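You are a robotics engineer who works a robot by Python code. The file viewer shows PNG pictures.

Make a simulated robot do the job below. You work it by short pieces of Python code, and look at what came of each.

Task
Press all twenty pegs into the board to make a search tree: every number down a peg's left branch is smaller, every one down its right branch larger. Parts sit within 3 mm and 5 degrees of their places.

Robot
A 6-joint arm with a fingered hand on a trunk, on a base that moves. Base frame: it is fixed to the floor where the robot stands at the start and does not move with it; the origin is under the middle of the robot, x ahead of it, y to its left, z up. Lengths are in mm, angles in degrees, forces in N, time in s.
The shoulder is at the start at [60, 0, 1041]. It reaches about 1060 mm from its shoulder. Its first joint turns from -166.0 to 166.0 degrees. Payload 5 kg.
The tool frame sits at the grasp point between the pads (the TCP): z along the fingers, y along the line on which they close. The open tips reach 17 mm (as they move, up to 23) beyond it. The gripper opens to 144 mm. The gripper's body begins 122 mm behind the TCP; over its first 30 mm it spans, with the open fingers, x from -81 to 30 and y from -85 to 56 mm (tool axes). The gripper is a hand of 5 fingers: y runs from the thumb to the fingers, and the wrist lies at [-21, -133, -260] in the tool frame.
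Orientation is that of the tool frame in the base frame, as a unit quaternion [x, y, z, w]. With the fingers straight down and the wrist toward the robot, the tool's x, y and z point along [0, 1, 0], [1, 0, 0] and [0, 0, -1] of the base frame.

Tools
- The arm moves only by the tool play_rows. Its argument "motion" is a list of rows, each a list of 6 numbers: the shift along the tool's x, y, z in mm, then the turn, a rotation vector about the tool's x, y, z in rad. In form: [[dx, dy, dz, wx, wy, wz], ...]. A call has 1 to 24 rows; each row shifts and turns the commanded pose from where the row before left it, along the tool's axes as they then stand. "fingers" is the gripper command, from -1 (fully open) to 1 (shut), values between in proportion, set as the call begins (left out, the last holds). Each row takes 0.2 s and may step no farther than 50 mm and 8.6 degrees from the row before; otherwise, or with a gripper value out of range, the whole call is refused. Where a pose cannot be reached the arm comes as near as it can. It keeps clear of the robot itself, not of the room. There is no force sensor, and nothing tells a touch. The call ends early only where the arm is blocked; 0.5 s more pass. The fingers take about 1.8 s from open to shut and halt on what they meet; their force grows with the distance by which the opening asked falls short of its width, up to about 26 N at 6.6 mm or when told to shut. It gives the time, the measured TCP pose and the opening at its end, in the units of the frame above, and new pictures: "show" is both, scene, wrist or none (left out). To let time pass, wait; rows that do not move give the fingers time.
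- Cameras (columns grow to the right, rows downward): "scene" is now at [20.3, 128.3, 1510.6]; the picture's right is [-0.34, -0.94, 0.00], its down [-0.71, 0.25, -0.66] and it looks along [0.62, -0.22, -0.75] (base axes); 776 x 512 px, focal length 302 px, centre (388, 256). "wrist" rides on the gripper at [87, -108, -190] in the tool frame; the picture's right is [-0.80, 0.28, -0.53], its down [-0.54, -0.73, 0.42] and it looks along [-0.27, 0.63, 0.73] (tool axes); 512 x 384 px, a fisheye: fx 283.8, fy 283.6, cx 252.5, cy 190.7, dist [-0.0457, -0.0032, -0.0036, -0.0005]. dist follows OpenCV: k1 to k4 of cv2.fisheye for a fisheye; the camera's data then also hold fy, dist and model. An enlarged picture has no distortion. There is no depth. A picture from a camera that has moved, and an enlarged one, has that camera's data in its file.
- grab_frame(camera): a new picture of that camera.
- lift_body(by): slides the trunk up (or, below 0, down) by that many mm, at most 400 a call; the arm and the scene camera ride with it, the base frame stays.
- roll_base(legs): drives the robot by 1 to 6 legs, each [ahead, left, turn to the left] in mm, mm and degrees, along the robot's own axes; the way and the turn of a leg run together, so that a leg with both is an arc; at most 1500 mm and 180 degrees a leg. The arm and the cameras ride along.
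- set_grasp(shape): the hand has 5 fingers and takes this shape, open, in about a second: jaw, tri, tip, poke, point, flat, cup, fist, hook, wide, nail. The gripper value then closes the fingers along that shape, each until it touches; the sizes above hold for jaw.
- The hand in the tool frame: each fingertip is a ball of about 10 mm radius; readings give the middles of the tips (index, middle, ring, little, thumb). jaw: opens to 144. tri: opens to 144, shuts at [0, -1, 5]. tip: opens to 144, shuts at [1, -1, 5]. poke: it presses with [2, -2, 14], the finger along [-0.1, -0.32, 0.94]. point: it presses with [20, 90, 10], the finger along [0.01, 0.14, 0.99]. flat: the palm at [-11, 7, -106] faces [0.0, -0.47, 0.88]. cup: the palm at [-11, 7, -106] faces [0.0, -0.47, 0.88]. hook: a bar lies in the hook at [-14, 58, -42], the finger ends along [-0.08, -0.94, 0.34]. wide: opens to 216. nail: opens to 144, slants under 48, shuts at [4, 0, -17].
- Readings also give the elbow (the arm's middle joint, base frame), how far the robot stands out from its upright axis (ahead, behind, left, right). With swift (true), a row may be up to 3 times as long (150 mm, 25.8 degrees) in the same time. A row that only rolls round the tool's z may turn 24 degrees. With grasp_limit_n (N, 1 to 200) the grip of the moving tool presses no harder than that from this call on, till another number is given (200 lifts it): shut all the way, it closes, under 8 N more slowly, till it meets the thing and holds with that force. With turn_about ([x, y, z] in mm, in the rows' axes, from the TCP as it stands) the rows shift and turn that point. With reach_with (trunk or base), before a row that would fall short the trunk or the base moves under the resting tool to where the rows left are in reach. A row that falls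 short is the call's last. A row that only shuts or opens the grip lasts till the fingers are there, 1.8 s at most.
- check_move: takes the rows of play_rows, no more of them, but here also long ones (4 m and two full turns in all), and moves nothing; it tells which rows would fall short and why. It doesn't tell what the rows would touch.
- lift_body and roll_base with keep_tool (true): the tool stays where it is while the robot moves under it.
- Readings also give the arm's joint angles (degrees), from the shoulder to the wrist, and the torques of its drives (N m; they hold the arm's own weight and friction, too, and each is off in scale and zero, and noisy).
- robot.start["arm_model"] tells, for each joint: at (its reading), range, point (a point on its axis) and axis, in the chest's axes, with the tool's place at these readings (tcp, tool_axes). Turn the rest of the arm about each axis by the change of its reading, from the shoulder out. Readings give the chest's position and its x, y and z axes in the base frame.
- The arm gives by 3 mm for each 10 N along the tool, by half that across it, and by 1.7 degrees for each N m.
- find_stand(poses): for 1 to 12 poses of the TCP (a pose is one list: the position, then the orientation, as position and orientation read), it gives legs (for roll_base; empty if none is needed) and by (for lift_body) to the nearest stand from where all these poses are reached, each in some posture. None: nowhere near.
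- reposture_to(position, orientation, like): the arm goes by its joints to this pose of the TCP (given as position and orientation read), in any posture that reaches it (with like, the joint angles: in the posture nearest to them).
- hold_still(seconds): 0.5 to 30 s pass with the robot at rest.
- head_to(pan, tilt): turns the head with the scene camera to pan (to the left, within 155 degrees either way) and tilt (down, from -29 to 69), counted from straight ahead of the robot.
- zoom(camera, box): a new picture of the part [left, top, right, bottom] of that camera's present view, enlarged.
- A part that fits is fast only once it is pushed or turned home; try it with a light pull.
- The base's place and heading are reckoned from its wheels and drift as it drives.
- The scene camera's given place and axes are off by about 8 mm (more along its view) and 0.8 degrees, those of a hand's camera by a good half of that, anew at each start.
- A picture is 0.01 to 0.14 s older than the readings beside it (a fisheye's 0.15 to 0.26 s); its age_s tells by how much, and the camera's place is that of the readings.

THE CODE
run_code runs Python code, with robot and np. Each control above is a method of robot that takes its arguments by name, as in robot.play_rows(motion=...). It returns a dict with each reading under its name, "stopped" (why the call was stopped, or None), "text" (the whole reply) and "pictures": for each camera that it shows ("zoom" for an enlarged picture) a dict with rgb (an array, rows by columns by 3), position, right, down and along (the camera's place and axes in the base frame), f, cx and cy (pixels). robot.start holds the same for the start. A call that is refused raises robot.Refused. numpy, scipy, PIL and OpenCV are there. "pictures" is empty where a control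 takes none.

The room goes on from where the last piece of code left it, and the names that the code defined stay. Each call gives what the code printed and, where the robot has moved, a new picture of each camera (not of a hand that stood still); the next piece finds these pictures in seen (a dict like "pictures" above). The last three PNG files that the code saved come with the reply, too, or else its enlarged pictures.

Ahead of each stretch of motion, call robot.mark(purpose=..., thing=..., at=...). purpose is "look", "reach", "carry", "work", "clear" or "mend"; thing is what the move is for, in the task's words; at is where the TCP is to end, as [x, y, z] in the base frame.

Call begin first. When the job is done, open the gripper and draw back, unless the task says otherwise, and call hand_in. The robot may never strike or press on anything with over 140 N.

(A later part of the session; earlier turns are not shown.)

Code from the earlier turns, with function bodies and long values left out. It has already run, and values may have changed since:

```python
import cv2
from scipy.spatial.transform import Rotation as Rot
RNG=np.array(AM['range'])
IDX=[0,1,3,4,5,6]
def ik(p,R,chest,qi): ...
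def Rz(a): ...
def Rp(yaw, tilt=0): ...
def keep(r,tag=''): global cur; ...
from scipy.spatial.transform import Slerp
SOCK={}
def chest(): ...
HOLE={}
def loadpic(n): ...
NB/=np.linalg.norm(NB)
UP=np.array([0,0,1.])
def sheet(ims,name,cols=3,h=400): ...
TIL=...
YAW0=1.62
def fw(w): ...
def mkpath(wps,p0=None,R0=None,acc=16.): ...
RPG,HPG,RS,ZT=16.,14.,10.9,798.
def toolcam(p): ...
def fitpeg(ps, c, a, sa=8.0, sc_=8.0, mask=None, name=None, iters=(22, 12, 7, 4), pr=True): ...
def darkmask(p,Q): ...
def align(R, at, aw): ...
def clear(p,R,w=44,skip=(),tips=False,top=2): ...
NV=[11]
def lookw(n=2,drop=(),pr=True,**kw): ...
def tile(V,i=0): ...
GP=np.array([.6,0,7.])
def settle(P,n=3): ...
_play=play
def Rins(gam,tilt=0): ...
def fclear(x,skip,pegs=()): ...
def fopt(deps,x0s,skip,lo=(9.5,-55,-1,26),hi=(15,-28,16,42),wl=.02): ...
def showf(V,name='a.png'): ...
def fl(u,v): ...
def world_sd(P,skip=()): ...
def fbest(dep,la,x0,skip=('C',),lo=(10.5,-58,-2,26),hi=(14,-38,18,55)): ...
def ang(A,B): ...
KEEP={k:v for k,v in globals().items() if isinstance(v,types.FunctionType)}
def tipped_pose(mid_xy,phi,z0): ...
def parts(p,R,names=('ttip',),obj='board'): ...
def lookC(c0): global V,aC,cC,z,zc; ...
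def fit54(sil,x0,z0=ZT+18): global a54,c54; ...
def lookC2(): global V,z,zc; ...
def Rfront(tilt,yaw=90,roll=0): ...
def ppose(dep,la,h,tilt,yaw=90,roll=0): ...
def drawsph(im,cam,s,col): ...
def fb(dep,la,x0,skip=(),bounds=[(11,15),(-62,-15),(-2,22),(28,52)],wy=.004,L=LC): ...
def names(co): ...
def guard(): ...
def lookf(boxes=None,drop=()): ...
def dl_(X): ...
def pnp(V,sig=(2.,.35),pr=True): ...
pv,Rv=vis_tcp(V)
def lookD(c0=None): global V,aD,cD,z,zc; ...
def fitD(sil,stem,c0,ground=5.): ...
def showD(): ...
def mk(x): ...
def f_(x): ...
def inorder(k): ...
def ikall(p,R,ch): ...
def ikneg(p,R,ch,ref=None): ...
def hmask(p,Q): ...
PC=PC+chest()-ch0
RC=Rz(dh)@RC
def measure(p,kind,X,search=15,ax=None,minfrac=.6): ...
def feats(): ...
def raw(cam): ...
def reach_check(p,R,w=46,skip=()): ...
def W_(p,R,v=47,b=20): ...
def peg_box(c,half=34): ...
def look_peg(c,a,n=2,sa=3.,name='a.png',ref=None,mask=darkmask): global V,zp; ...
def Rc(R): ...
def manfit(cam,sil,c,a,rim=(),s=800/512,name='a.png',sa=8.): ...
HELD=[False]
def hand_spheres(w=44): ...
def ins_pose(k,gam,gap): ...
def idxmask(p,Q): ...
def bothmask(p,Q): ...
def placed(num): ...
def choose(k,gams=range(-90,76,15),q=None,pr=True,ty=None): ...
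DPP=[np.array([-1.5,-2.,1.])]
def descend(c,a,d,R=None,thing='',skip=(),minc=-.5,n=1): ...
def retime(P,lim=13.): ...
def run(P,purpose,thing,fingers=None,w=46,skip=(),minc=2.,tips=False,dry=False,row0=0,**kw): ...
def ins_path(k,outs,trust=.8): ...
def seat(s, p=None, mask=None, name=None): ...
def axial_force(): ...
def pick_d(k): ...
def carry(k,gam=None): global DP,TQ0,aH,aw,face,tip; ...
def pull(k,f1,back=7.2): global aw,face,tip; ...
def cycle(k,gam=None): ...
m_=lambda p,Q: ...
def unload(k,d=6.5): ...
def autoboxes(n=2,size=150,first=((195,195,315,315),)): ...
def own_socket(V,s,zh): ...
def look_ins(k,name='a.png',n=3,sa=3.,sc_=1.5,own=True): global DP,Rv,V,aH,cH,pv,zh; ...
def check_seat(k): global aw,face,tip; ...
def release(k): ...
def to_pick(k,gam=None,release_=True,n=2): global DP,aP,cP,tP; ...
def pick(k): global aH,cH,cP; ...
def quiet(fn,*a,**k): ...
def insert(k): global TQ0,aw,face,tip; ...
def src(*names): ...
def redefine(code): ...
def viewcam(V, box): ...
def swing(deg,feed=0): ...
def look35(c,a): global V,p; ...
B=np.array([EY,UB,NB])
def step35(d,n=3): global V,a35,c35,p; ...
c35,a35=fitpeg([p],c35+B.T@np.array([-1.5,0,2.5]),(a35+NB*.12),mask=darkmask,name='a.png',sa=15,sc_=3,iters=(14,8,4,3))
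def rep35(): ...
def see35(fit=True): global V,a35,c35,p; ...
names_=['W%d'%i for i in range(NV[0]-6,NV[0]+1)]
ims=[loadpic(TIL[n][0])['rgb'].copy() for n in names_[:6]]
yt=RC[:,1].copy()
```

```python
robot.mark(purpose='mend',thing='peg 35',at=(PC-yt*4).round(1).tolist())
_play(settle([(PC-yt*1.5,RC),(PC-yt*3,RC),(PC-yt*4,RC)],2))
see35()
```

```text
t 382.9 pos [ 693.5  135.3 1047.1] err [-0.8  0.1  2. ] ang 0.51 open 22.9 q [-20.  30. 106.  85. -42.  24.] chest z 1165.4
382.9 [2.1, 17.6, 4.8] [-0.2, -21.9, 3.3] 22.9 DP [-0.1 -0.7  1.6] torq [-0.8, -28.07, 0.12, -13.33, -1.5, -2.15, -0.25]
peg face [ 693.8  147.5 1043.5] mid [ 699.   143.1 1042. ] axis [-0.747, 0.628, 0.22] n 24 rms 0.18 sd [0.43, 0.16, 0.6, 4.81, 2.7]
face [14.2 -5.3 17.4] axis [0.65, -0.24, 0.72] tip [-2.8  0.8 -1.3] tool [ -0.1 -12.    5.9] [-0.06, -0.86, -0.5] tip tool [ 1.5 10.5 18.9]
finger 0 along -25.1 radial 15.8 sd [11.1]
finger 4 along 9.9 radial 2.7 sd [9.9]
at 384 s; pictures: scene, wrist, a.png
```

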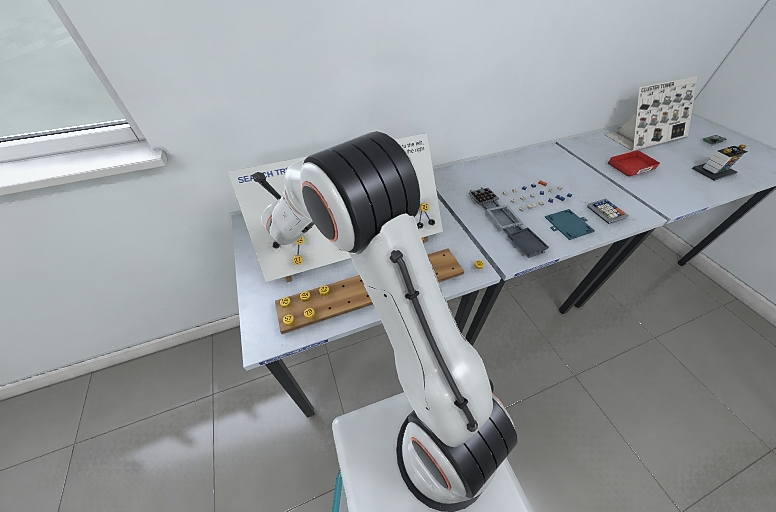

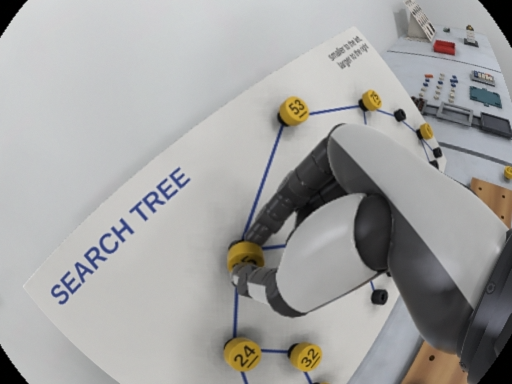

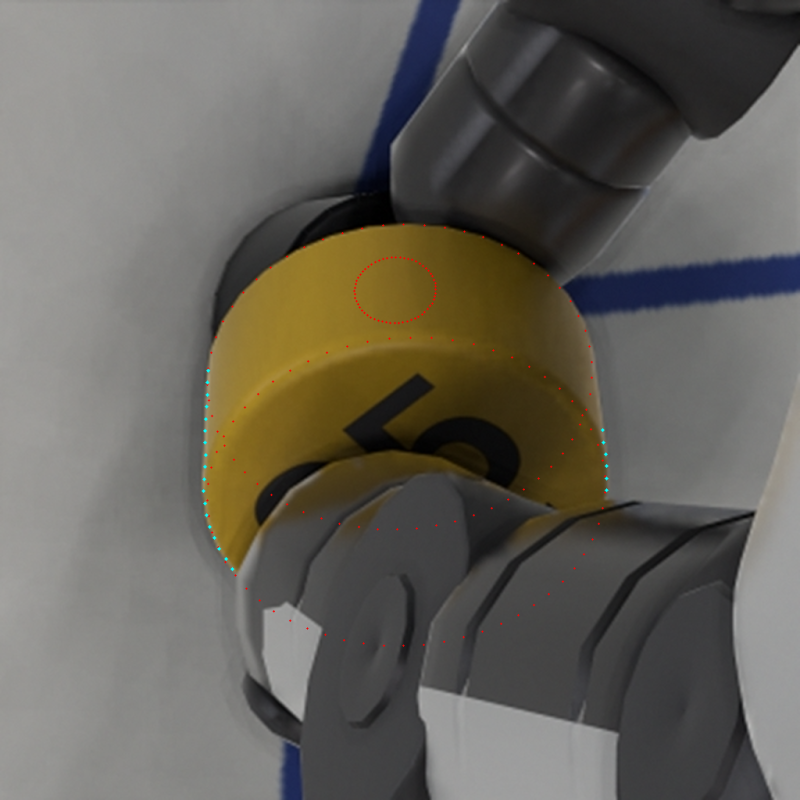

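```python
dirn=a35*.65-yt*.35;dirn/=np.linalg.norm(dirn);print(B@dirn)
robot.mark(purpose='mend',thing='peg 35',at=(PC+dirn*5).round(1).tolist())
_play(settle([(PC+dirn*d_,RC) for d_ in(1,2.3,3.6,5)],2))
c35=c35+dirn*3
see35()
```

```text
[ 0.8 -0.2  0.6]
t 386.3 pos [ 691.4  137.9 1046.1] err [ 0.4 -1.   0.3] ang 0.51 open 18.2 q [-20.  29. 106.  86. -43.  24.] chest z 1165.4
386.3 [0.8, 15.4, 4.7] [0.4, -16.2, 3.0] 18.2 DP [ 1.1 -1.3  0.4] torq [0.03, -29.7, 0.05, -13.42, -1.68, -2.17, -0.24]
peg face [ 694.   150.  1042.8] mid [ 698.8  145.  1041.9] axis [-0.686, 0.716, 0.129] n 28 rms 0.17 sd [0.42, 0.18, 0.53, 2.22, 1.49]
face [16.7 -5.7 16.7] axis [0.74, -0.27, 0.62] tip [-2.5  1.4  0.7] tool [ 0.7 -8.6  7.5] [-0.07, -0.93, -0.37] tip tool [ 2.6 15.5 17.2]
finger 0 along -21.2 radial 11.7 sd [7.2]
finger 4 along 8.7 radial 1.4 sd [8.7]
at 386 s; pictures: scene, wrist, a.png
```

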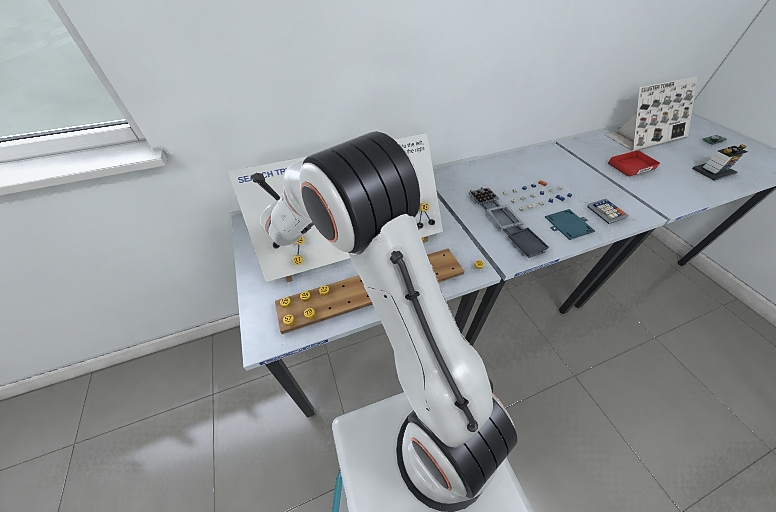

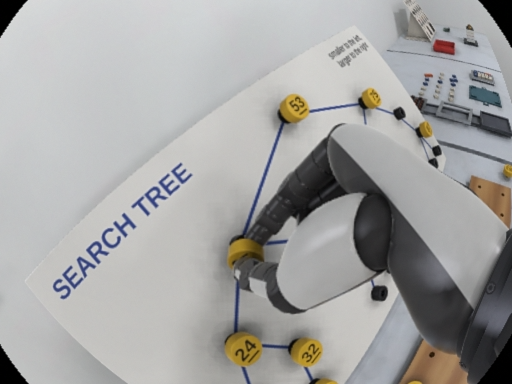

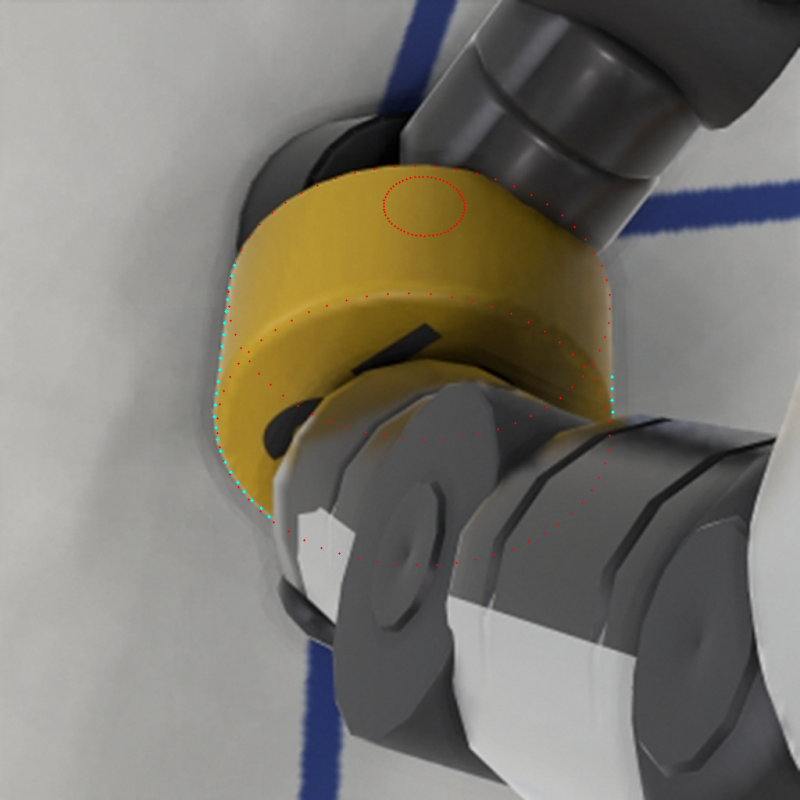

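```python
cH=Rv.T@(c35-pv);aH=Rv.T@a35;HELD[0]=False
print(cH,aH,YAW0,{k:v.round(0).tolist() for k,v in HOLE.items() if k in('f3','f4','f5','f6','b3','b4','b5','b6')})
def setdown_pose(xy,phi,z0,cH,aH,gap=0):
    c,a=tipped_pose(xy,np.radians(phi),z0)
    R0=Rp(0,0);u=R0@aH;R=Rz(phi-np.degrees(np.arctan2(u[1],u[0])))@R0;R=align(R,aH,a)
    return c-R@cH+[0,0,gap],R,c,a
def regrip_pose(c,a,d=5.5,sgn=1):
    z=-a;y=np.cross(UP,a);y/=np.linalg.norm(y);x=np.cross(y,z)
    if x[2]*sgn>0:x,y=-x,-y
    R=np.array([x,y,z]).T;return c-d*a-R@GP,R
qn=np.array(cur['joint angles'],float);print(qn[IDX])
for phi in range(60,301,20):
    ps,Rs,c_,a_=setdown_pose((456,38),phi,ZT+18,cH,aH);q1=ikneg(ps,Rs,chest())
    pr_,Rr=regrip_pose(c_,a_);q2=ikneg(pr_,Rr,chest())
    print(phi,None if q1 is None else q1[IDX].round(),clear(ps,Rs,20,top=1),None if q2 is None else q2[IDX].round(),clear(pr_,Rr,44,top=2))
for g_ in(-15,15,165):
    R=Rins(g_);q3=ikneg(SOCK['L']+NB*34,R,chest());print(g_,None if q3 is None else q3[IDX].round(),clear(SOCK['L']+NB*18,R,32,skip=['L']))
```

```text
[ 0.7 -8.6  7.5] [-0.1 -0.9 -0.4] 1.9714429303789347 {'b3': [487.0, 134.0, 818.0], 'f3': [421.0, 132.0, 818.0], 'b4': [490.0, 71.0, 818.0], 'f4': [423.0, 69.0, 818.0], 'b5': [492.0, 8.0, 818.0], 'f5': [426.0, 5.0, 818.0], 'b6': [494.0, -55.0, 818.0], 'f6': [428.0, -58.0, 818.0]}
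[-19.9  29.4 106.5  85.5 -42.8  24.5]
60 None [(3.8, 'rack', 'idx')] [-28.  48. 100. 140. -77. -71.] [(12.5, 'rack', 'idx'), (30.5, 'table', 'idx')]
80 None [(3.8, 'rack', 'idx')] [-29.  42. 114. 116. -64. -70.] [(12.5, 'rack', 'idx'), (30.5, 'table', 'idx')]
100 None [(3.8, 'rack', 'idx')] [-27.  36. 127.  87. -56. -62.] [(12.5, 'rack', 'idx'), (30.5, 'table', 'idx')]
120 None [(3.8, 'rack', 'idx')] [-21.  33. 137.  52. -54. -51.] [(12.5, 'rack', 'idx'), (30.5, 'table', 'idx')]
140 None [(3.8, 'rack', 'idx')] [ -9.  31. 143.  16. -56. -43.] [(12.5, 'rack', 'idx'), (29.4, '21', 'iDIP')]
160 None [(3.8, 'rack', 'idx')] [  5.  31. 141. -21. -57. -37.] [(12.5, 'rack', 'idx'), (30.5, 'table', 'idx')]
180 None [(3.8, 'rack', 'idx')] [ 15.  34. 134. -56. -58. -28.] [(12.5, 'rack', 'idx'), (30.5, 'table', 'idx')]
200 None [(3.8, 'rack', 'idx')] [ 20.  38. 122. -83. -66. -16.] [(12.5, 'rack', 'idx'), (30.5, 'table', 'idx')]
220 [  -3.   34.  108. -161.  -31.  145.] [(3.8, 'rack', 'idx')] [  20.   44.  108. -100.  -78.   -7.] [(12.5, 'rack', 'idx'), (30.5, 'table', 'idx')]
240 [  -3.   35.  107. -154.  -35.  122.] [(3.8, 'rack', 'idx')] [  18.   51.   94. -109.  -94.   -1.] [(12.5, 'rack', 'idx'), (30.5, 'table', 'idx')]
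260 [  -3.   35.  106. -150.  -40.  102.] [(3.8, 'rack', 'idx')] [  14.   58.   79. -114. -110.    3.] [(12.5, 'rack', 'idx'), (30.5, 'table', 'idx')]
280 [  -4.   36.  106. -149.  -45.   84.] [(3.8, 'rack', 'idx')] [   9.   66.   64. -115. -127.    6.] [(0.6, 'sRLR', 'cam'), (12.5, 'rack', 'idx')]
300 [  -4.   36.  106. -149.  -50.   68.] [(3.8, 'rack', 'idx')] None [(-24.8, 'board', 'cam'), (-8.6, 'sRLL', 'cam')]
-15 [-17.  35. 116.  48. -76.  21.] [(12.8, 'board', 'tip'), (43.8, 'sLL', 'tIP')]
15 [ -9.  33. 118.  17. -72.   9.] [(12.8, 'board', 'tip'), (56.3, 'sLR', 'tip')]
165 [ -11.   32.   81. -157.  -55.   29.] [(12.8, 'board', 'tip'), (44.1, 'sLL', 'iDIP')]
at 386 s; pictures: none, as the robot has not moved
```

```python
print(RNG);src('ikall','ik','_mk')
def follow(P,q=None):
    q=np.array(cur['joint angles'],float) if q is None else q;Qs=[q];E=0
    for p_,R_ in P:q,e=ik(p_,R_,chest(),q);Qs.append(q);E=max(E,e)
    return np.array(Qs),E
def lin(p0,R0,p1,R1,n=16):
    S_=Slerp([0,1],Rot.from_matrix([R0,R1]));return [(p0+(p1-p0)*t,S_(t).as_matrix()) for t in np.linspace(0,1,n+1)[1:]]
for xy in((456,38),(460,-85),(465,-210),(375,60)):
  z0=ZT+18 if xy[0]>400 else ZT
  for phi in range(0,181,20):
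    ps,Rs,c_,a_=setdown_pose(xy,phi,z0,cH,aH)
    Qs,E=follow(lin(pv+NB*40,Rv,ps+[0,0,50],Rs,24)+lin(ps+[0,0,50],Rs,ps,Rs,3))
    pr_,Rr=regrip_pose(c_,a_);Q2,E2=follow(lin(ps+[0,0,25],Rs,pr_+a_*25,Rr,24),Qs[-1])
    print(xy,phi,'E %.1f'%E,Qs[-1][IDX].round(),'maxdq %.0f'%np.abs(np.diff(Qs,axis=0)).max(),'| E %.1f'%E2,Q2[-1][IDX].round(),'maxdq %.0f'%np.abs(np.diff(Q2,axis=0)).max())
```

```text
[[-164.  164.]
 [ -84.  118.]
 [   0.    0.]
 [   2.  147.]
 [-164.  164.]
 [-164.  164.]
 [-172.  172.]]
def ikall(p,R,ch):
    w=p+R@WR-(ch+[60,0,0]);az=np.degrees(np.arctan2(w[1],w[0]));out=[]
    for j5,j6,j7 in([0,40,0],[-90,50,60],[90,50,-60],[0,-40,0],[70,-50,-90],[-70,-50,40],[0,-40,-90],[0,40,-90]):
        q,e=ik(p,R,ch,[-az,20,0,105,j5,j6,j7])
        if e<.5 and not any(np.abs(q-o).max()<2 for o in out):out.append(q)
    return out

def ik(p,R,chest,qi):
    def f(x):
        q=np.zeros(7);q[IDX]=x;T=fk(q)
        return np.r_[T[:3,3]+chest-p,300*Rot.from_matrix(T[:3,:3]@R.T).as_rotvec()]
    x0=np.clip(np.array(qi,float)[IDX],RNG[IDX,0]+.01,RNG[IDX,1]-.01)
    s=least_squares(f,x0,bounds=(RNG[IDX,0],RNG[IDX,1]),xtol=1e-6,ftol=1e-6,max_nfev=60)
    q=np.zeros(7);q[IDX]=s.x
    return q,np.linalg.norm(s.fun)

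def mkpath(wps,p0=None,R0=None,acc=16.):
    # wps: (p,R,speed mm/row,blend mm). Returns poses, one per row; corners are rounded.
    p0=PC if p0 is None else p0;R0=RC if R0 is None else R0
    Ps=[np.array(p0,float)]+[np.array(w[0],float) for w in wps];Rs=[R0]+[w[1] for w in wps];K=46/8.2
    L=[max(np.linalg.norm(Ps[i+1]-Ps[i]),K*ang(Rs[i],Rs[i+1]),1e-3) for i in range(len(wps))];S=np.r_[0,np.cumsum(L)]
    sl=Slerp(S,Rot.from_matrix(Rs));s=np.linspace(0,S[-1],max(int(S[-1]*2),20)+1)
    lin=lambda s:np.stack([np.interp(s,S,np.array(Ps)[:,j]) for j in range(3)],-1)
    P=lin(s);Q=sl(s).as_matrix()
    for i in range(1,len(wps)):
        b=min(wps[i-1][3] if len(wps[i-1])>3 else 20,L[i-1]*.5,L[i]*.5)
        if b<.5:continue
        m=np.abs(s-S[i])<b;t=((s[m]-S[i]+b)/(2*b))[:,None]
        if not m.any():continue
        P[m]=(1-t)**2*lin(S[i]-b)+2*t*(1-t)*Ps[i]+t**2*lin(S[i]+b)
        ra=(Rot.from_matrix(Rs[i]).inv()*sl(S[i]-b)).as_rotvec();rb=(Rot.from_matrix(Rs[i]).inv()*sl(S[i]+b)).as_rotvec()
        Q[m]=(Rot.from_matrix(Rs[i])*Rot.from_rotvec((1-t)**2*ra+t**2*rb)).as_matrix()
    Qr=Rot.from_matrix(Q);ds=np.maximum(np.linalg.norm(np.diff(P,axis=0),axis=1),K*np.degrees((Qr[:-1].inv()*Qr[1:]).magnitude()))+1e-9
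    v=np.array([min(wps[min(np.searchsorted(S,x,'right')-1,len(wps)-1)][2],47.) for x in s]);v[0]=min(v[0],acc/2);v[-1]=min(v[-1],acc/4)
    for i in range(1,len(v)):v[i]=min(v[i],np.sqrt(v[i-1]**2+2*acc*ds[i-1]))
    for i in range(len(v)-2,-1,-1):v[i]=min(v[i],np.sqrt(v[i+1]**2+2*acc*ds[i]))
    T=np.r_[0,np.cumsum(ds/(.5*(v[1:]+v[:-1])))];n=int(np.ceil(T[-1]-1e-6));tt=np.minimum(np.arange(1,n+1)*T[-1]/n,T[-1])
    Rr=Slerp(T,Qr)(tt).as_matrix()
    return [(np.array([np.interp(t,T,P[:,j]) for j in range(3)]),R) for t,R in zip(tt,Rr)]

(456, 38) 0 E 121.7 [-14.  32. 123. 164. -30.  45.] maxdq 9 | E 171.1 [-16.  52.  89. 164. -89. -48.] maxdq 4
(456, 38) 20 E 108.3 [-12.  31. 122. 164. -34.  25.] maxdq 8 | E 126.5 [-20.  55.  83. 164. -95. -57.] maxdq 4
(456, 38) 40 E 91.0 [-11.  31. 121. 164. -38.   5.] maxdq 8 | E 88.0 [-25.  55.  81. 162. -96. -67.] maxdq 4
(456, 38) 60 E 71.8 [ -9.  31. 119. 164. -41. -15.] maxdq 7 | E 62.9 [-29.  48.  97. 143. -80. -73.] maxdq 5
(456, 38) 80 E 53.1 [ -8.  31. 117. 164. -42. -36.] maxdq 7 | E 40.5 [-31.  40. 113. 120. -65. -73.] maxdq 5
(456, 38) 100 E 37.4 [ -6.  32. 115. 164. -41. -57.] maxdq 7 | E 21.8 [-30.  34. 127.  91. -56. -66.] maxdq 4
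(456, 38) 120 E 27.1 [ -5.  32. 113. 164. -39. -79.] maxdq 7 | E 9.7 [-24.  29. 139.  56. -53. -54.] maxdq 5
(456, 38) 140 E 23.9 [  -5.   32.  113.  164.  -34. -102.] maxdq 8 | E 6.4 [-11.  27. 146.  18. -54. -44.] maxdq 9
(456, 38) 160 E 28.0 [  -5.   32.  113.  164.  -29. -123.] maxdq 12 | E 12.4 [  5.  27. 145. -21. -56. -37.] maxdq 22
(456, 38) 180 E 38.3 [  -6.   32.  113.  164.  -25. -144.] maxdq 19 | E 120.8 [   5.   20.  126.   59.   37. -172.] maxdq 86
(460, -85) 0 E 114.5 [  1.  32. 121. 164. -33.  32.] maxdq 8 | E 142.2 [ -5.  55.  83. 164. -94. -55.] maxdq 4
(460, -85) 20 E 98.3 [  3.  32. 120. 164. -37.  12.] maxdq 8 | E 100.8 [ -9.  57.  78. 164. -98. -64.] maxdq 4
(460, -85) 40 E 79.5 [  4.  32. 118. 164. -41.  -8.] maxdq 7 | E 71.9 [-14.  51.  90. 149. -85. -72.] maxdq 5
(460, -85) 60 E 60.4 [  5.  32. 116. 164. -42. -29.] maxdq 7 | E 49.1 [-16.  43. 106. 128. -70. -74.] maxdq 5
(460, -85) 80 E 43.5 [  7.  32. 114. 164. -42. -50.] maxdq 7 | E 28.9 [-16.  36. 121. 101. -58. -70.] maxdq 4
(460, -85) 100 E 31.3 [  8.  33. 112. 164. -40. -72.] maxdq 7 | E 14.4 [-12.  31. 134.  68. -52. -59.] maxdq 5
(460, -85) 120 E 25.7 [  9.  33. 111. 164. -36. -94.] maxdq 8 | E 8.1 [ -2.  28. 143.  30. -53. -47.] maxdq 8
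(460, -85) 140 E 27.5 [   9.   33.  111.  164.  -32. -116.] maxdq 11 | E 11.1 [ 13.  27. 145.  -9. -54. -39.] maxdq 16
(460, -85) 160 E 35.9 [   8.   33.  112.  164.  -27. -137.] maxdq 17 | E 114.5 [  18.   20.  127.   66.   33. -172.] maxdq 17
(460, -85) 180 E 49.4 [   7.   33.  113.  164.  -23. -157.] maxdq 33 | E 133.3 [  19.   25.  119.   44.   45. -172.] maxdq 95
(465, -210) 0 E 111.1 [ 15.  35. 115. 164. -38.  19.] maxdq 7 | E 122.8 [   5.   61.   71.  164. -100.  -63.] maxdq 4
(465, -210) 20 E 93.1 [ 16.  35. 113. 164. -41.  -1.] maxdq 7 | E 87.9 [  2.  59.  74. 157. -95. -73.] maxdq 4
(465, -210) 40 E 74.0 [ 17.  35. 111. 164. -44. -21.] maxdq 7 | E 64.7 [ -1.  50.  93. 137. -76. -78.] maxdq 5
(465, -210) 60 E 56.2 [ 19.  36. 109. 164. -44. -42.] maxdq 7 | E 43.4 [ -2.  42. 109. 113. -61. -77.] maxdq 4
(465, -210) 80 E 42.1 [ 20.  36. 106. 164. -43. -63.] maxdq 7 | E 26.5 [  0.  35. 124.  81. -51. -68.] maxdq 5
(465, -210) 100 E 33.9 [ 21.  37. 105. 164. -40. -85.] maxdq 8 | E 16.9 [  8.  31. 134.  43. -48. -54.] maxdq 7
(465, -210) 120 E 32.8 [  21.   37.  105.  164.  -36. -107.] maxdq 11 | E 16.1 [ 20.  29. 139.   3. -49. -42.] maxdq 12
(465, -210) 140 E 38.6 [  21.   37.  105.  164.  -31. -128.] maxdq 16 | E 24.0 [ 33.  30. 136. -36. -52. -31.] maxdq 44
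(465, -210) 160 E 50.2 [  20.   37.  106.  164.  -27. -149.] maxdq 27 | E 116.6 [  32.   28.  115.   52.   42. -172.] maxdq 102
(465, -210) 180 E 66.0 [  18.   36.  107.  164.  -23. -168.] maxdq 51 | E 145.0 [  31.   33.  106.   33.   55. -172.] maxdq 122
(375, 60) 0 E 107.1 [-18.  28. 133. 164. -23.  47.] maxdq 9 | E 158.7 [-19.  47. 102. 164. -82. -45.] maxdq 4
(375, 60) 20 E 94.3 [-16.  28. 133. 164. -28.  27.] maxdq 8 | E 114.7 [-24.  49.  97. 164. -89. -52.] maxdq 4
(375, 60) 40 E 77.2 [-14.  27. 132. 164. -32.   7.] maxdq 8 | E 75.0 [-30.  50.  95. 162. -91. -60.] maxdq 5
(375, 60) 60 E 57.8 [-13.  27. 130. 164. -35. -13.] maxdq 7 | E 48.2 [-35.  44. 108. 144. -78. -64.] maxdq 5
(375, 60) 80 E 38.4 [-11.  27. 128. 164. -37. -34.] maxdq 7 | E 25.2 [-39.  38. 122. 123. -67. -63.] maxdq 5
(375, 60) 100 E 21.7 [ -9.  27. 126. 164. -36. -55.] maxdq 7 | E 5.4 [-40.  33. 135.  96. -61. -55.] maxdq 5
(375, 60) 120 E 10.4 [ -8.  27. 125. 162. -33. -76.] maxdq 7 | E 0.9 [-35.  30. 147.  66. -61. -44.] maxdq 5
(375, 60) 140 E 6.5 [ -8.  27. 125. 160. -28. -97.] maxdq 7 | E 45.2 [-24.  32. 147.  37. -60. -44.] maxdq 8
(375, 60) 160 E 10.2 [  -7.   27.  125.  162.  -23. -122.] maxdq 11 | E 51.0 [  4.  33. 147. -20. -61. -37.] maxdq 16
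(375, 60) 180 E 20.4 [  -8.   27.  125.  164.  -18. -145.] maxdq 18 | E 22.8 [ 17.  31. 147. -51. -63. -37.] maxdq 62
at 386 s; pictures: none, as the robot has not moved
```

```python
txtH=align(np.eye(3),np.array([0,0,-1.]),aH)@np.array([np.sin(np.radians(74.8)),np.cos(np.radians(74.8)),0])
def setdown2(xy,phi,z0,spin,less=0):
    ps,Rs,c,a=setdown_pose(xy,phi,z0,cH,aH)
    Q=Rot.from_rotvec(a*np.radians(spin)).as_matrix();Rs=Q@Rs;ps=c-Rs@cH
    return ps,Rs,c,a
def sang(u,v,n):return np.degrees(np.arctan2(np.cross(u,v)@n,u@v-(u@n)*(v@n)))
for xy in((456,38),):
  for phi in (80,100,120,140):
   for spin in(-40,-25,-12,12,25,40):
    ps,Rs,c_,a_=setdown2(xy,phi,ZT+18,spin)
    Qs,E=follow(lin(pv+NB*40,Rv,ps+[0,0,50],Rs,20)+lin(ps+[0,0,50],Rs,ps,Rs,3))
    if E>1:print(phi,spin,'no');continue
    pr_,Rr=regrip_pose(c_,a_);Q2,E2=follow(lin(ps+[0,0,25],Rs,pr_+a_*25,Rr,20),Qs[-1])
    print(xy,phi,spin,Qs[-1][IDX].round(),'maxdq %.0f'%np.abs(np.diff(Qs,axis=0)).max(),clear(ps,Rs,20,top=1),'| E %.1f'%E2,Q2[-1][IDX].round(),'turn %.0f'%ang(Rs,Rr),'gam %.0f'%-sang(Rr[:,1],Rs@txtH,a_))
```

```text
(456, 38) 80 -40 [-16.  28. 129. 128. -30.  35.] maxdq 7 [(-0.3, 'rack', 'idx')] | E 0.0 [-31.  40. 113. 120. -65. -73.] turn 143 gam 60
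(456, 38) 80 -25 [-11.  28. 124. 152. -32.  -5.] maxdq 7 [(1.9, 'rack', 'idx')] | E 0.0 [-31.  40. 113. 120. -65. -73.] turn 131 gam 45
80 -12 no
80 12 no
80 25 no
80 40 no
(456, 38) 100 -40 [ -9.  26. 134. 103. -18.  29.] maxdq 8 [(-0.3, 'rack', 'idx')] | E 0.0 [-30.  34. 127.  91. -56. -66.] turn 143 gam 60
(456, 38) 100 -25 [ -6.  26. 127. 147. -23. -28.] maxdq 7 [(1.9, 'rack', 'idx')] | E 0.0 [-30.  34. 127.  91. -56. -66.] turn 131 gam 45
100 -12 no
100 12 no
100 25 no
100 40 no
(456, 38) 120 -40 [ -1.  25. 134.  65.  -7.  35.] maxdq 24 [(-0.3, 'rack', 'idx')] | E 0.0 [-24.  29. 139.  56. -53. -54.] turn 143 gam 60
120 -25 no
120 -12 no
120 12 no
120 25 no
120 40 no
140 -40 no
140 -25 no
140 -12 no
140 12 no
140 25 no
140 40 no
at 386 s; pictures: none, as the robot has not moved
```

```python
def setdown3(xy,phi,z0,spin,less):
    c,a=tipped_pose(xy,np.radians(phi),z0);d=np.array([np.cos(np.radians(phi)),np.sin(np.radians(phi)),0])
    rimp_=c-14*a+15.9*(d*a[2]-UP*(a@d));Q=Rot.from_rotvec(np.cross(UP,d)*np.radians(less)).as_matrix();c2=rimp_+Q@(c-rimp_);a2=Q@a
    R0=Rp(0,0);u=R0@aH;R=Rz(phi-np.degrees(np.arctan2(u[1],u[0])))@R0;R=Rot.from_rotvec(a2*np.radians(spin)).as_matrix()@align(R,aH,a2)
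    return c2-R@cH,R,c,a,Q.T@R@txtH
res=[]
for phi in (60,80,100,120,140,160):
  for spin in(-25,-12,0,12):
   for less in(6,12):
    ps,Rs,c_,a_,tx=setdown3((456,38),phi,ZT+18,spin,less)
    Qs,E=follow(lin(pv+NB*40,Rv,ps+[0,0,50],Rs,10)+lin(ps+[0,0,50],Rs,ps,Rs,2))
    if E>1 or abs(Qs[-1][4])>160:continue
    for sg in(1,-1):
        pr_,Rr=regrip_pose(c_,a_,sgn=sg);Q2,E2=follow(lin(ps+[0,0,25],Rs,pr_+a_*25,Rr,12),Qs[-1])
        if E2>1:continue
        gm=-sang(Rr[:,1],tx,a_);Q3,E3=follow(lin(pr_+[0,0,40],Rr,SOCK['L']+NB*40,Rins(gm),12),Q2[-1])
        tr=[np.abs(np.diff(Q,axis=0)).max(1).sum() for Q in(Qs,Q2,Q3)]
        print(phi,spin,less,sg,Qs[-1][IDX].round(),Q2[-1][IDX].round(),Q3[-1][IDX].round(),'E3 %.0f gam %.0f'%(E3,gm),np.round(tr),'min|J6| %.0f'%min(np.abs(Q[:,5]).min() for Q in(Qs,Q2,Q3)),clear(pr_,Rr,44,top=1))
```

```text
80 -25 6 1 [-14.  29. 122. 149. -40.   4.] [-31.  40. 113. 120. -65. -73.] [ -2.  29. 115. -16. -61.  -1.] E3 0 gam 45 [ 77.  76. 136.] min|J6| 40 [(12.5, 'rack', 'idx')]
80 -25 12 1 [-18.  31. 119. 148. -48.  10.] [-31.  40. 113. 120. -65. -73.] [ -2.  29. 115. -16. -61.  -1.] E3 0 gam 45 [ 75.  83. 136.] min|J6| 43 [(12.5, 'rack', 'idx')]
100 -25 6 1 [-11.  27. 127. 136. -29. -12.] [-30.  34. 127.  91. -56. -66.] [ -2.  29. 115. -16. -61.  -1.] E3 0 gam 45 [ 72.  58. 107.] min|J6| 29 [(12.5, 'rack', 'idx')]
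100 -25 12 1 [-15.  28. 126. 130. -36.  -0.] [-30.  34. 127.  91. -56. -66.] [ -2.  29. 115. -16. -61.  -1.] E3 0 gam 45 [ 64.  65. 107.] min|J6| 36 [(12.5, 'rack', 'idx')]
100 -12 6 1 [ -9.  29. 119. 155. -38. -38.] [-30.  34. 127.  91. -56. -66.] [ -4.  30. 117.  -1. -66.   3.] E3 0 gam 32 [82. 67. 94.] min|J6| 38 [(12.5, 'rack', 'idx')]
100 -12 12 1 [-13.  30. 119. 148. -43. -26.] [-30.  34. 127.  91. -56. -66.] [ -4.  30. 117.  -1. -66.   3.] E3 0 gam 32 [75. 61. 94.] min|J6| 41 [(12.5, 'rack', 'idx')]
100 0 12 1 [-13.  33. 111. 159. -53. -43.] [-30.  34. 127.  91. -56. -66.] [ -7.  31. 118.  12. -71.   7.] E3 0 gam 20 [84. 69. 87.] min|J6| 41 [(12.5, 'rack', 'idx')]
120 -25 6 1 [ -5.  26. 129. 126. -18. -31.] [-24.  29. 139.  56. -53. -54.] [ -2.  29. 115. -16. -61.  -1.] E3 0 gam 45 [94. 77. 75.] min|J6| 18 [(12.5, 'rack', 'idx')]
120 -25 12 1 [-10.  26. 131. 108. -23.  -8.] [-24.  29. 139.  56. -53. -54.] [ -2.  29. 115. -16. -61.  -1.] E3 0 gam 45 [73. 67. 75.] min|J6| 23 [(12.5, 'rack', 'idx')]
120 -12 6 1 [ -6.  28. 121. 149. -29. -59.] [-24.  29. 139.  56. -53. -54.] [ -4.  30. 117.  -1. -66.   3.] E3 0 gam 32 [99. 93. 68.] min|J6| 29 [(12.5, 'rack', 'idx')]
120 -12 12 1 [-10.  28. 123. 135. -31. -41.] [-24.  29. 139.  56. -53. -54.] [ -4.  30. 117.  -1. -66.   3.] E3 0 gam 32 [86. 81. 68.] min|J6| 31 [(12.5, 'rack', 'idx')]
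120 0 6 1 [ -8.  31. 114. 158. -41. -71.] [-24.  29. 139.  56. -53. -54.] [ -7.  31. 118.  12. -71.   7.] E3 0 gam 20 [105. 102.  67.] min|J6| 33 [(12.5, 'rack', 'idx')]
120 0 12 1 [-12.  31. 116. 148. -42. -58.] [-24.  29. 139.  56. -53. -54.] [ -7.  31. 118.  12. -71.   7.] E3 0 gam 20 [93. 92. 67.] min|J6| 36 [(12.5, 'rack', 'idx')]
120 12 12 1 [-13.  35. 108. 155. -53. -68.] [-24.  29. 139.  56. -53. -54.] [-11.  32. 119.  25. -74.  12.] E3 0 gam 8 [101.  99.  71.] min|J6| 37 [(12.5, 'rack', 'idx')]
140 -25 6 1 [ -0.  26. 128. 139.  -7. -73.] [-11.  27. 146.  18. -54. -44.] [ -2.  29. 115. -16. -61.  -1.] E3 0 gam 45 [146. 121.  50.] min|J6| 7 [(12.5, 'rack', 'idx')]
140 -25 6 -1 [ -0.  26. 128. 139.  -7. -73.] [-33.  47. 105. 157. -85.  57.] [-23.  34.  84. 155. -63.  29.] E3 0 gam -135 [146. 133.  29.] min|J6| 7 [(13.0, 'rack', 'idx')]
140 -25 12 1 [ -3.  25. 132.  78. -11.  -9.] [-11.  27. 146.  18. -54. -44.] [ -2.  29. 115. -16. -61.  -1.] E3 0 gam 45 [123.  80.  50.] min|J6| 11 [(12.5, 'rack', 'idx')]
140 -25 12 -1 [ -3.  25. 132.  78. -11.  -9.] [-33.  47. 105. 157. -85.  57.] [-23.  34.  84. 155. -63.  29.] E3 0 gam -135 [123.  93.  29.] min|J6| 11 [(13.0, 'rack', 'idx')]
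140 -12 6 1 [ -3.  28. 121. 152. -21. -88.] [-11.  27. 146.  18. -54. -44.] [ -4.  30. 117.  -1. -66.   3.] E3 0 gam 32 [130. 134.  51.] min|J6| 21 [(12.5, 'rack', 'idx')]
140 -12 6 -1 [ -3.  28. 121. 152. -21. -88.] [-33.  47. 105. 157. -85.  57.] [-21.  33.  83. 164. -61.  30.] E3 4 gam -148 [130. 145.  30.] min|J6| 21 [(13.0, 'rack', 'idx')]
140 -12 12 1 [ -6.  26. 126. 125. -20. -59.] [-11.  27. 146.  18. -54. -44.] [ -4.  30. 117.  -1. -66.   3.] E3 0 gam 32 [117. 106.  51.] min|J6| 20 [(12.5, 'rack', 'idx')]
140 -12 12 -1 [ -6.  26. 126. 125. -20. -59.] [-33.  47. 105. 157. -85.  57.] [-21.  33.  83. 164. -61.  30.] E3 4 gam -148 [117. 116.  30.] min|J6| 20 [(13.0, 'rack', 'idx')]
140 0 6 1 [ -7.  30. 115. 155. -32. -92.] [-11.  27. 146.  18. -54. -44.] [ -7.  31. 118.  12. -71.   7.] E3 0 gam 20 [128. 136.  54.] min|J6| 26 [(12.5, 'rack', 'idx')]
140 0 6 -1 [ -7.  30. 115. 155. -32. -92.] [-33.  47. 105. 157. -85.  57.] [-20.  31.  88. 164. -53.  37.] E3 31 gam -160 [128. 149.  35.] min|J6| 26 [(13.0, 'rack', 'idx')]
140 0 12 1 [-10.  29. 119. 138. -31. -74.] [-11.  27. 146.  18. -54. -44.] [ -7.  31. 118.  12. -71.   7.] E3 0 gam 20 [116. 120.  54.] min|J6| 28 [(12.5, 'rack', 'idx')]
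140 0 12 -1 [-10.  29. 119. 138. -31. -74.] [-33.  47. 105. 157. -85.  57.] [-20.  31.  88. 164. -53.  37.] E3 31 gam -160 [116. 131.  35.] min|J6| 28 [(13.0, 'rack', 'idx')]
140 12 6 1 [-10.  34. 109. 156. -43. -96.] [-11.  27. 146.  18. -54. -44.] [-11.  32. 119.  25. -74.  12.] E3 0 gam 8 [129. 137.  58.] min|J6| 29 [(12.5, 'rack', 'idx')]
140 12 6 -1 [-10.  34. 109. 156. -43. -96.] [-33.  47. 105. 157. -85.  57.] [-19.  30.  92. 164. -46.  43.] E3 55 gam -172 [129. 152.  43.] min|J6| 29 [(13.0, 'rack', 'idx')]
140 12 12 1 [-13.  32. 113. 144. -41. -82.] [-11.  27. 146.  18. -54. -44.] [-11.  32. 119.  25. -74.  12.] E3 0 gam 8 [118. 125.  58.] min|J6| 32 [(12.5, 'rack', 'idx')]
140 12 12 -1 [-13.  32. 113. 144. -41. -82.] [-33.  47. 105. 157. -85.  57.] [-19.  30.  92. 164. -46.  43.] E3 55 gam -172 [118. 139.  43.] min|J6| 32 [(13.0, 'rack', 'idx')]
160 -12 12 1 [ -2.  26. 125. 132.  -8. -94.] [  5.  27. 145. -21. -56. -37.] [ -4.  30. 117.  -1. -66.   3.] E3 0 gam 32 [170. 154.  44.] min|J6| 8 [(12.5, 'rack', 'idx')]
160 -12 12 -1 [ -2.  26. 125. 132.  -8. -94.] [-34.  40. 121. 133. -71.  56.] [-21.  33.  83. 164. -61.  30.] E3 4 gam -148 [170. 155.  42.] min|J6| 8 [(13.0, 'rack', 'idx')]
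160 0 12 1 [ -7.  28. 122. 132. -19. -95.] [  5.  27. 145. -21. -56. -37.] [ -7.  31. 118.  12. -71.   7.] E3 0 gam 20 [148. 153.  53.] min|J6| 16 [(12.5, 'rack', 'idx')]
160 0 12 -1 [ -7.  28. 122. 132. -19. -95.] [-34.  40. 121. 133. -71.  56.] [-20.  31.  88. 164. -53.  37.] E3 31 gam -160 [148. 151.  42.] min|J6| 19 [(13.0, 'rack', 'idx')]
160 12 6 1 [ -10.   32.  113.  150.  -33. -114.] [  5.  27. 145. -21. -56. -37.] [-11.  32. 119.  25. -74.  12.] E3 0 gam 8 [151. 171.  64.] min|J6| 19 [(12.5, 'rack', 'idx')]
160 12 6 -1 [ -10.   32.  113.  150.  -33. -114.] [-34.  40. 121. 133. -71.  56.] [-19.  30.  92. 164. -46.  43.] E3 55 gam -172 [151. 171.  48.] min|J6| 23 [(13.0, 'rack', 'idx')]
160 12 12 1 [-12.  30. 118. 132. -29. -97.] [  5.  27. 145. -21. -56. -37.] [-11.  32. 119.  25. -74.  12.] E3 0 gam 8 [141. 153.  64.] min|J6| 22 [(12.5, 'rack', 'idx')]
160 12 12 -1 [-12.  30. 118. 132. -29. -97.] [-34.  40. 121. 133. -71.  56.] [-19.  30.  92. 164. -46.  43.] E3 55 gam -172 [141. 153.  48.] min|J6| 24 [(13.0, 'rack', 'idx')]
at 386 s; pictures: none, as the robot has not moved
```

```python
redefine('''
def hand_spheres(w=44):
    S,nm=_hsB(w)
    if HELD[0]:
        e1,e2,_=basis(aH)
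        ex=[[*(cH-7*aH+9*(np.cos(t)*e1+np.sin(t)*e2)),8.] for t in np.arange(8)*np.pi/4]+[[*(cH-22*aH),4.]]
        return np.vstack([S,ex]),list(nm)+['peg']*9
    return S,nm
''')
if 'hand_spheres' in KEEP:KEEP['hand_spheres']=hand_spheres
HELD[0]=True
ps,Rs,c_,a_,tx=setdown3((456,38),105,ZT+18,-14,7)
dirn2=a35*.5+NB*.5;dirn2/=np.linalg.norm(dirn2)
DP=DPP[0].copy();print(DP)
P=settle(retime(mkpath([(PC+dirn2*9,RC,4,3),(PC+dirn2*9+NB*40,RC,22,20),W_(ps+[0,0,55],Rs,40,30),W_(ps+[0,0,12],Rs,22,0)])))
run(P,'mend','peg 35',w=20,minc=3,row0=4)
V=lookw(2,first=((200,200,305,305),));zh=toolcam(loadpic(TIL[V['name']][0]))
cH,aH=fitpeg(zh,cH,aH,mask=darkmask,name='a.png',sa=6,sc_=2,iters=(14,8,4))
print(pv+Rv@cH,Rv@aH,cur['fingertips'][0],cur['fingertips'][4])
```

```text
[ 0.2 -1.9  2.5]
14 rows; ik err 0.0 max dq [ 2.  3.  3. 10.  3. 10.] min|J6| 36 end [ -9.  27. 121. 151. -36. -39.] 
   clear [(14.1, 'rack', 'peg', 10), (32.1, 'table', 'peg', 10), (50.2, 'sL', 'peg', 0), (61.1, '21', 'tip', 10)]
t 390.6 pos [452.6  37.6 856. ] err [-0.2  1.2  3.1] ang 0.83 open 12.8 q [-10.  26. 121. 152. -37. -40.] chest z 1165.4
pnp 16 rms 0.45 [0.85, -0.68, 2.59, 0.06, 0.11, -0.11] sd [0.37, 0.14, 0.16, 0.03, 0.07, 0.02]
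vis [453.3  35.5 856.6] DP [ 0.5 -0.8  3.7] dR [-0.03, 0.56, 0.34] ['hf4', 'hb5', 'hf5', 'sLRRL', 'sLRRR', 'sRLLR', 'qRLL', 'qLRR', 'hb6', 'hb8', 'hf8', 'hb9', 'hf9', 'hb10', 'hf10', 'p74']
peg face [ 1.3 -8.6  8. ] mid [ 1.8 -2.1 10.7] axis [-0.074, -0.919, -0.387] n 54 rms 0.19 sd [0.13, 0.18, 0.33, 0.67, 0.56]
[454.9  46.3 852.2] [-0.2  0.7  0.7] [1.8, 15.0, 6.2] [1.4, -16.5, 3.5]
at 391 s; pictures: scene, wrist, a.png
```

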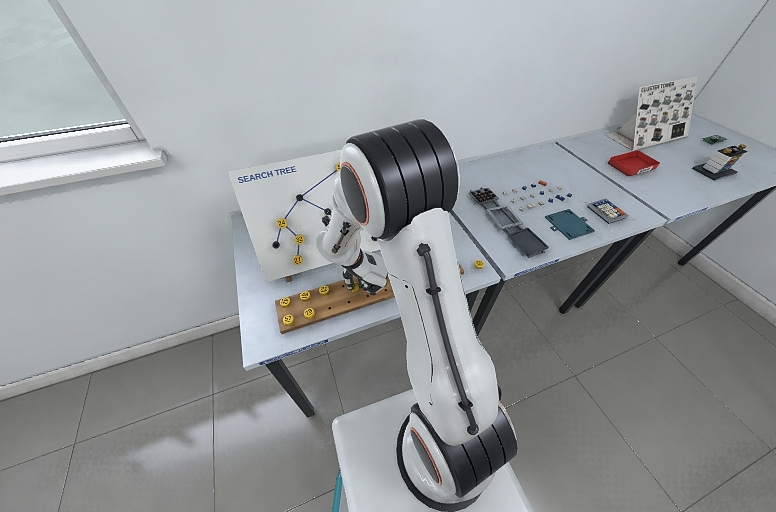

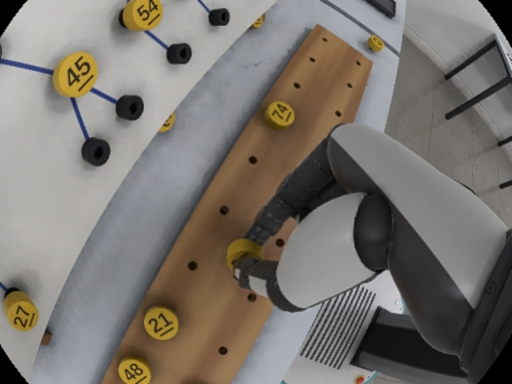

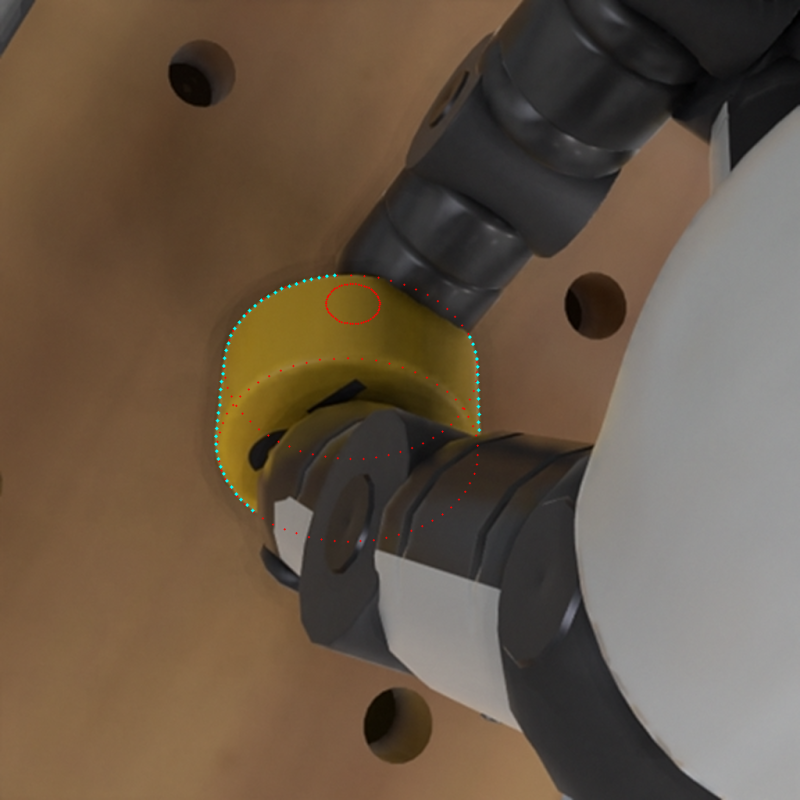

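```python
cw=pv+Rv@cH;aw_=Rv@aH;low=(cw-14*aw_)[2]-15.7*np.sqrt(1-aw_[2]**2)-(ZT+18);print('gap',low,'index ball bottom at rest',(pv+Rv@np.array([1.5,15,4.7]))[2]-10.5-low-ZT-18,(pv+Rv@np.array([1.5,24,4.7]))[2]-10.5-low-ZT-18)
P=settle(mkpath([(PC-[0,0,low+.2],RC,5,0)]),2)
run(P,'mend','peg 35',w=14,minc=-3)
V=lookw(2,first=((200,200,305,305),),pr=False);zh=toolcam(loadpic(TIL[V['name']][0]))
cH,aH=fitpeg(zh,cH,aH,mask=darkmask,name='a.png',sa=6,sc_=2,iters=(14,8,4))
cw=pv+Rv@cH;aw_=Rv@aH;low=(cw-14*aw_)[2]-15.7*np.sqrt(1-aw_[2]**2)-(ZT+18);print('gap',low,cw,aw_,DP)
```

```text
gap 13.10636004128537 index ball bottom at rest 5.813172163528293 2.8392994576407773
5 rows; ik err 0.0 max dq [0. 1. 0. 2. 1. 2.] min|J6| 35 end [ -9.  28. 121. 149. -35. -37.] 
   clear [(1.7, 'rack', 'peg', 2), (19.7, 'table', 'peg', 2), (59.4, '21', 'tip', 2)]
t 391.7 pos [452.7  36.7 843.3] err [-0.1  0.3  3.7] ang 0.58 open 12.8 q [ -9.  28. 121. 150. -35. -39.] chest z 1165.5
peg face [ 1.5 -8.9  7.2] mid [ 1.9 -2.5 10.1] axis [-0.066, -0.91, -0.41] n 55 rms 0.19 sd [0.13, 0.18, 0.33, 0.68, 0.57]
gap 1.2230033033108612 [455.3  45.5 840.3] [-0.2  0.7  0.7] [ 0.8 -1.7  4.3]
at 392 s; pictures: scene, wrist, a.png
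```

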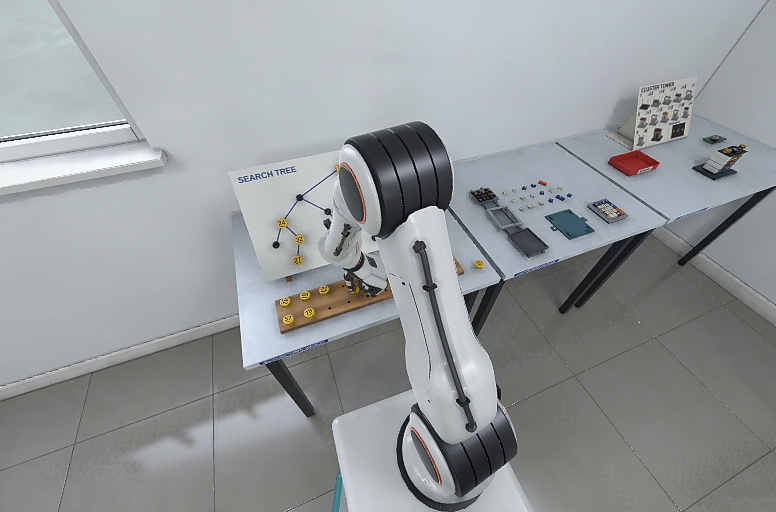

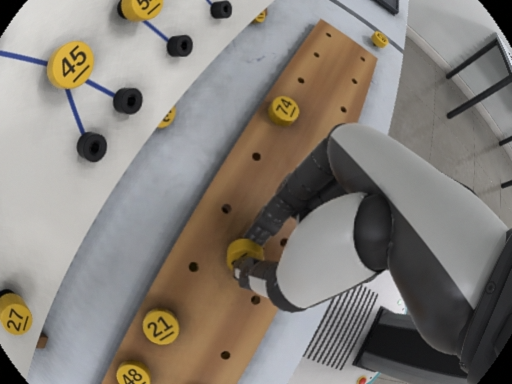

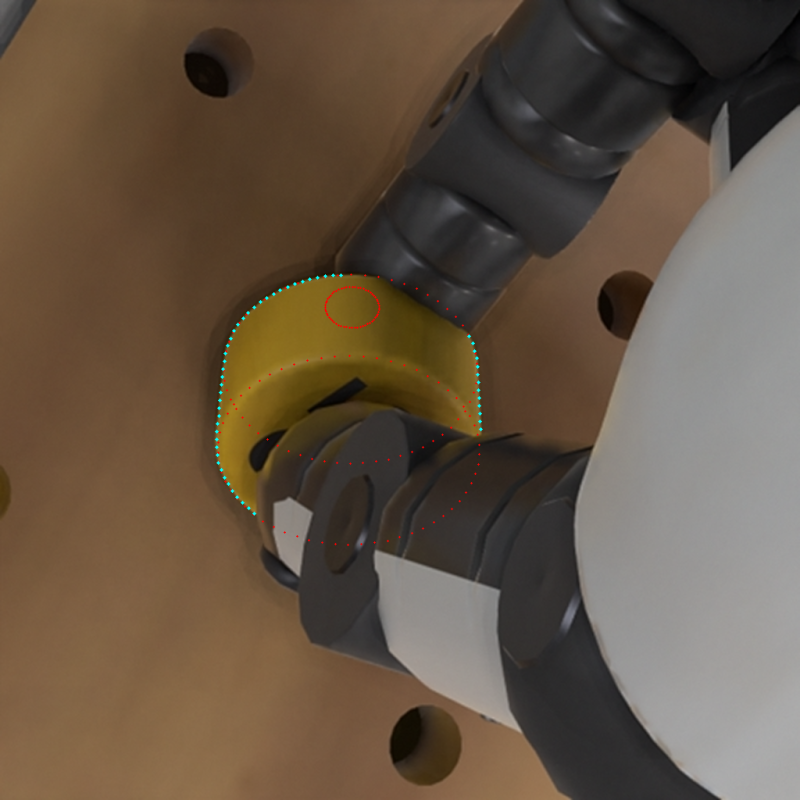

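```python
robot.mark(purpose='mend',thing='peg 35',at=(PC+[0,0,6]).round(1).tolist())
_play([(PC,RC),(PC,RC),(PC+[0,0,1.],RC)],fw(30));print(cur['opening'],cur['fingertips'][0],cur['fingertips'][4])
HELD[0]=False
V=lookw(1,first=((200,200,305,305),),pr=False)
c35,a35=fitpeg([tile(V)],c_,a_,mask=darkmask,name='a.png',sa=12,sc_=4,iters=(22,12,7,4));print(c_,a_)
```

```text
t 393.6 pos [452.7  36.3 845.4] err [-0.1 -0.1  4.8] ang 0.74 open 29.7 q [ -9.  28. 121. 150. -35. -39.] chest z 1165.4
29.7 [-0.5, 26.2, 6.1] [1.0, -25.7, 3.8]
peg face [455.7  44.1 839.8] mid [456.9  39.5 834.7] axis [-0.177, 0.669, 0.722] n 88 rms 0.26 sd [0.06, 0.05, 0.28, 0.47, 0.52]
[454.8  42.6 839.2] [-0.2  0.7  0.7]
at 394 s; pictures: scene, wrist, a.png
```

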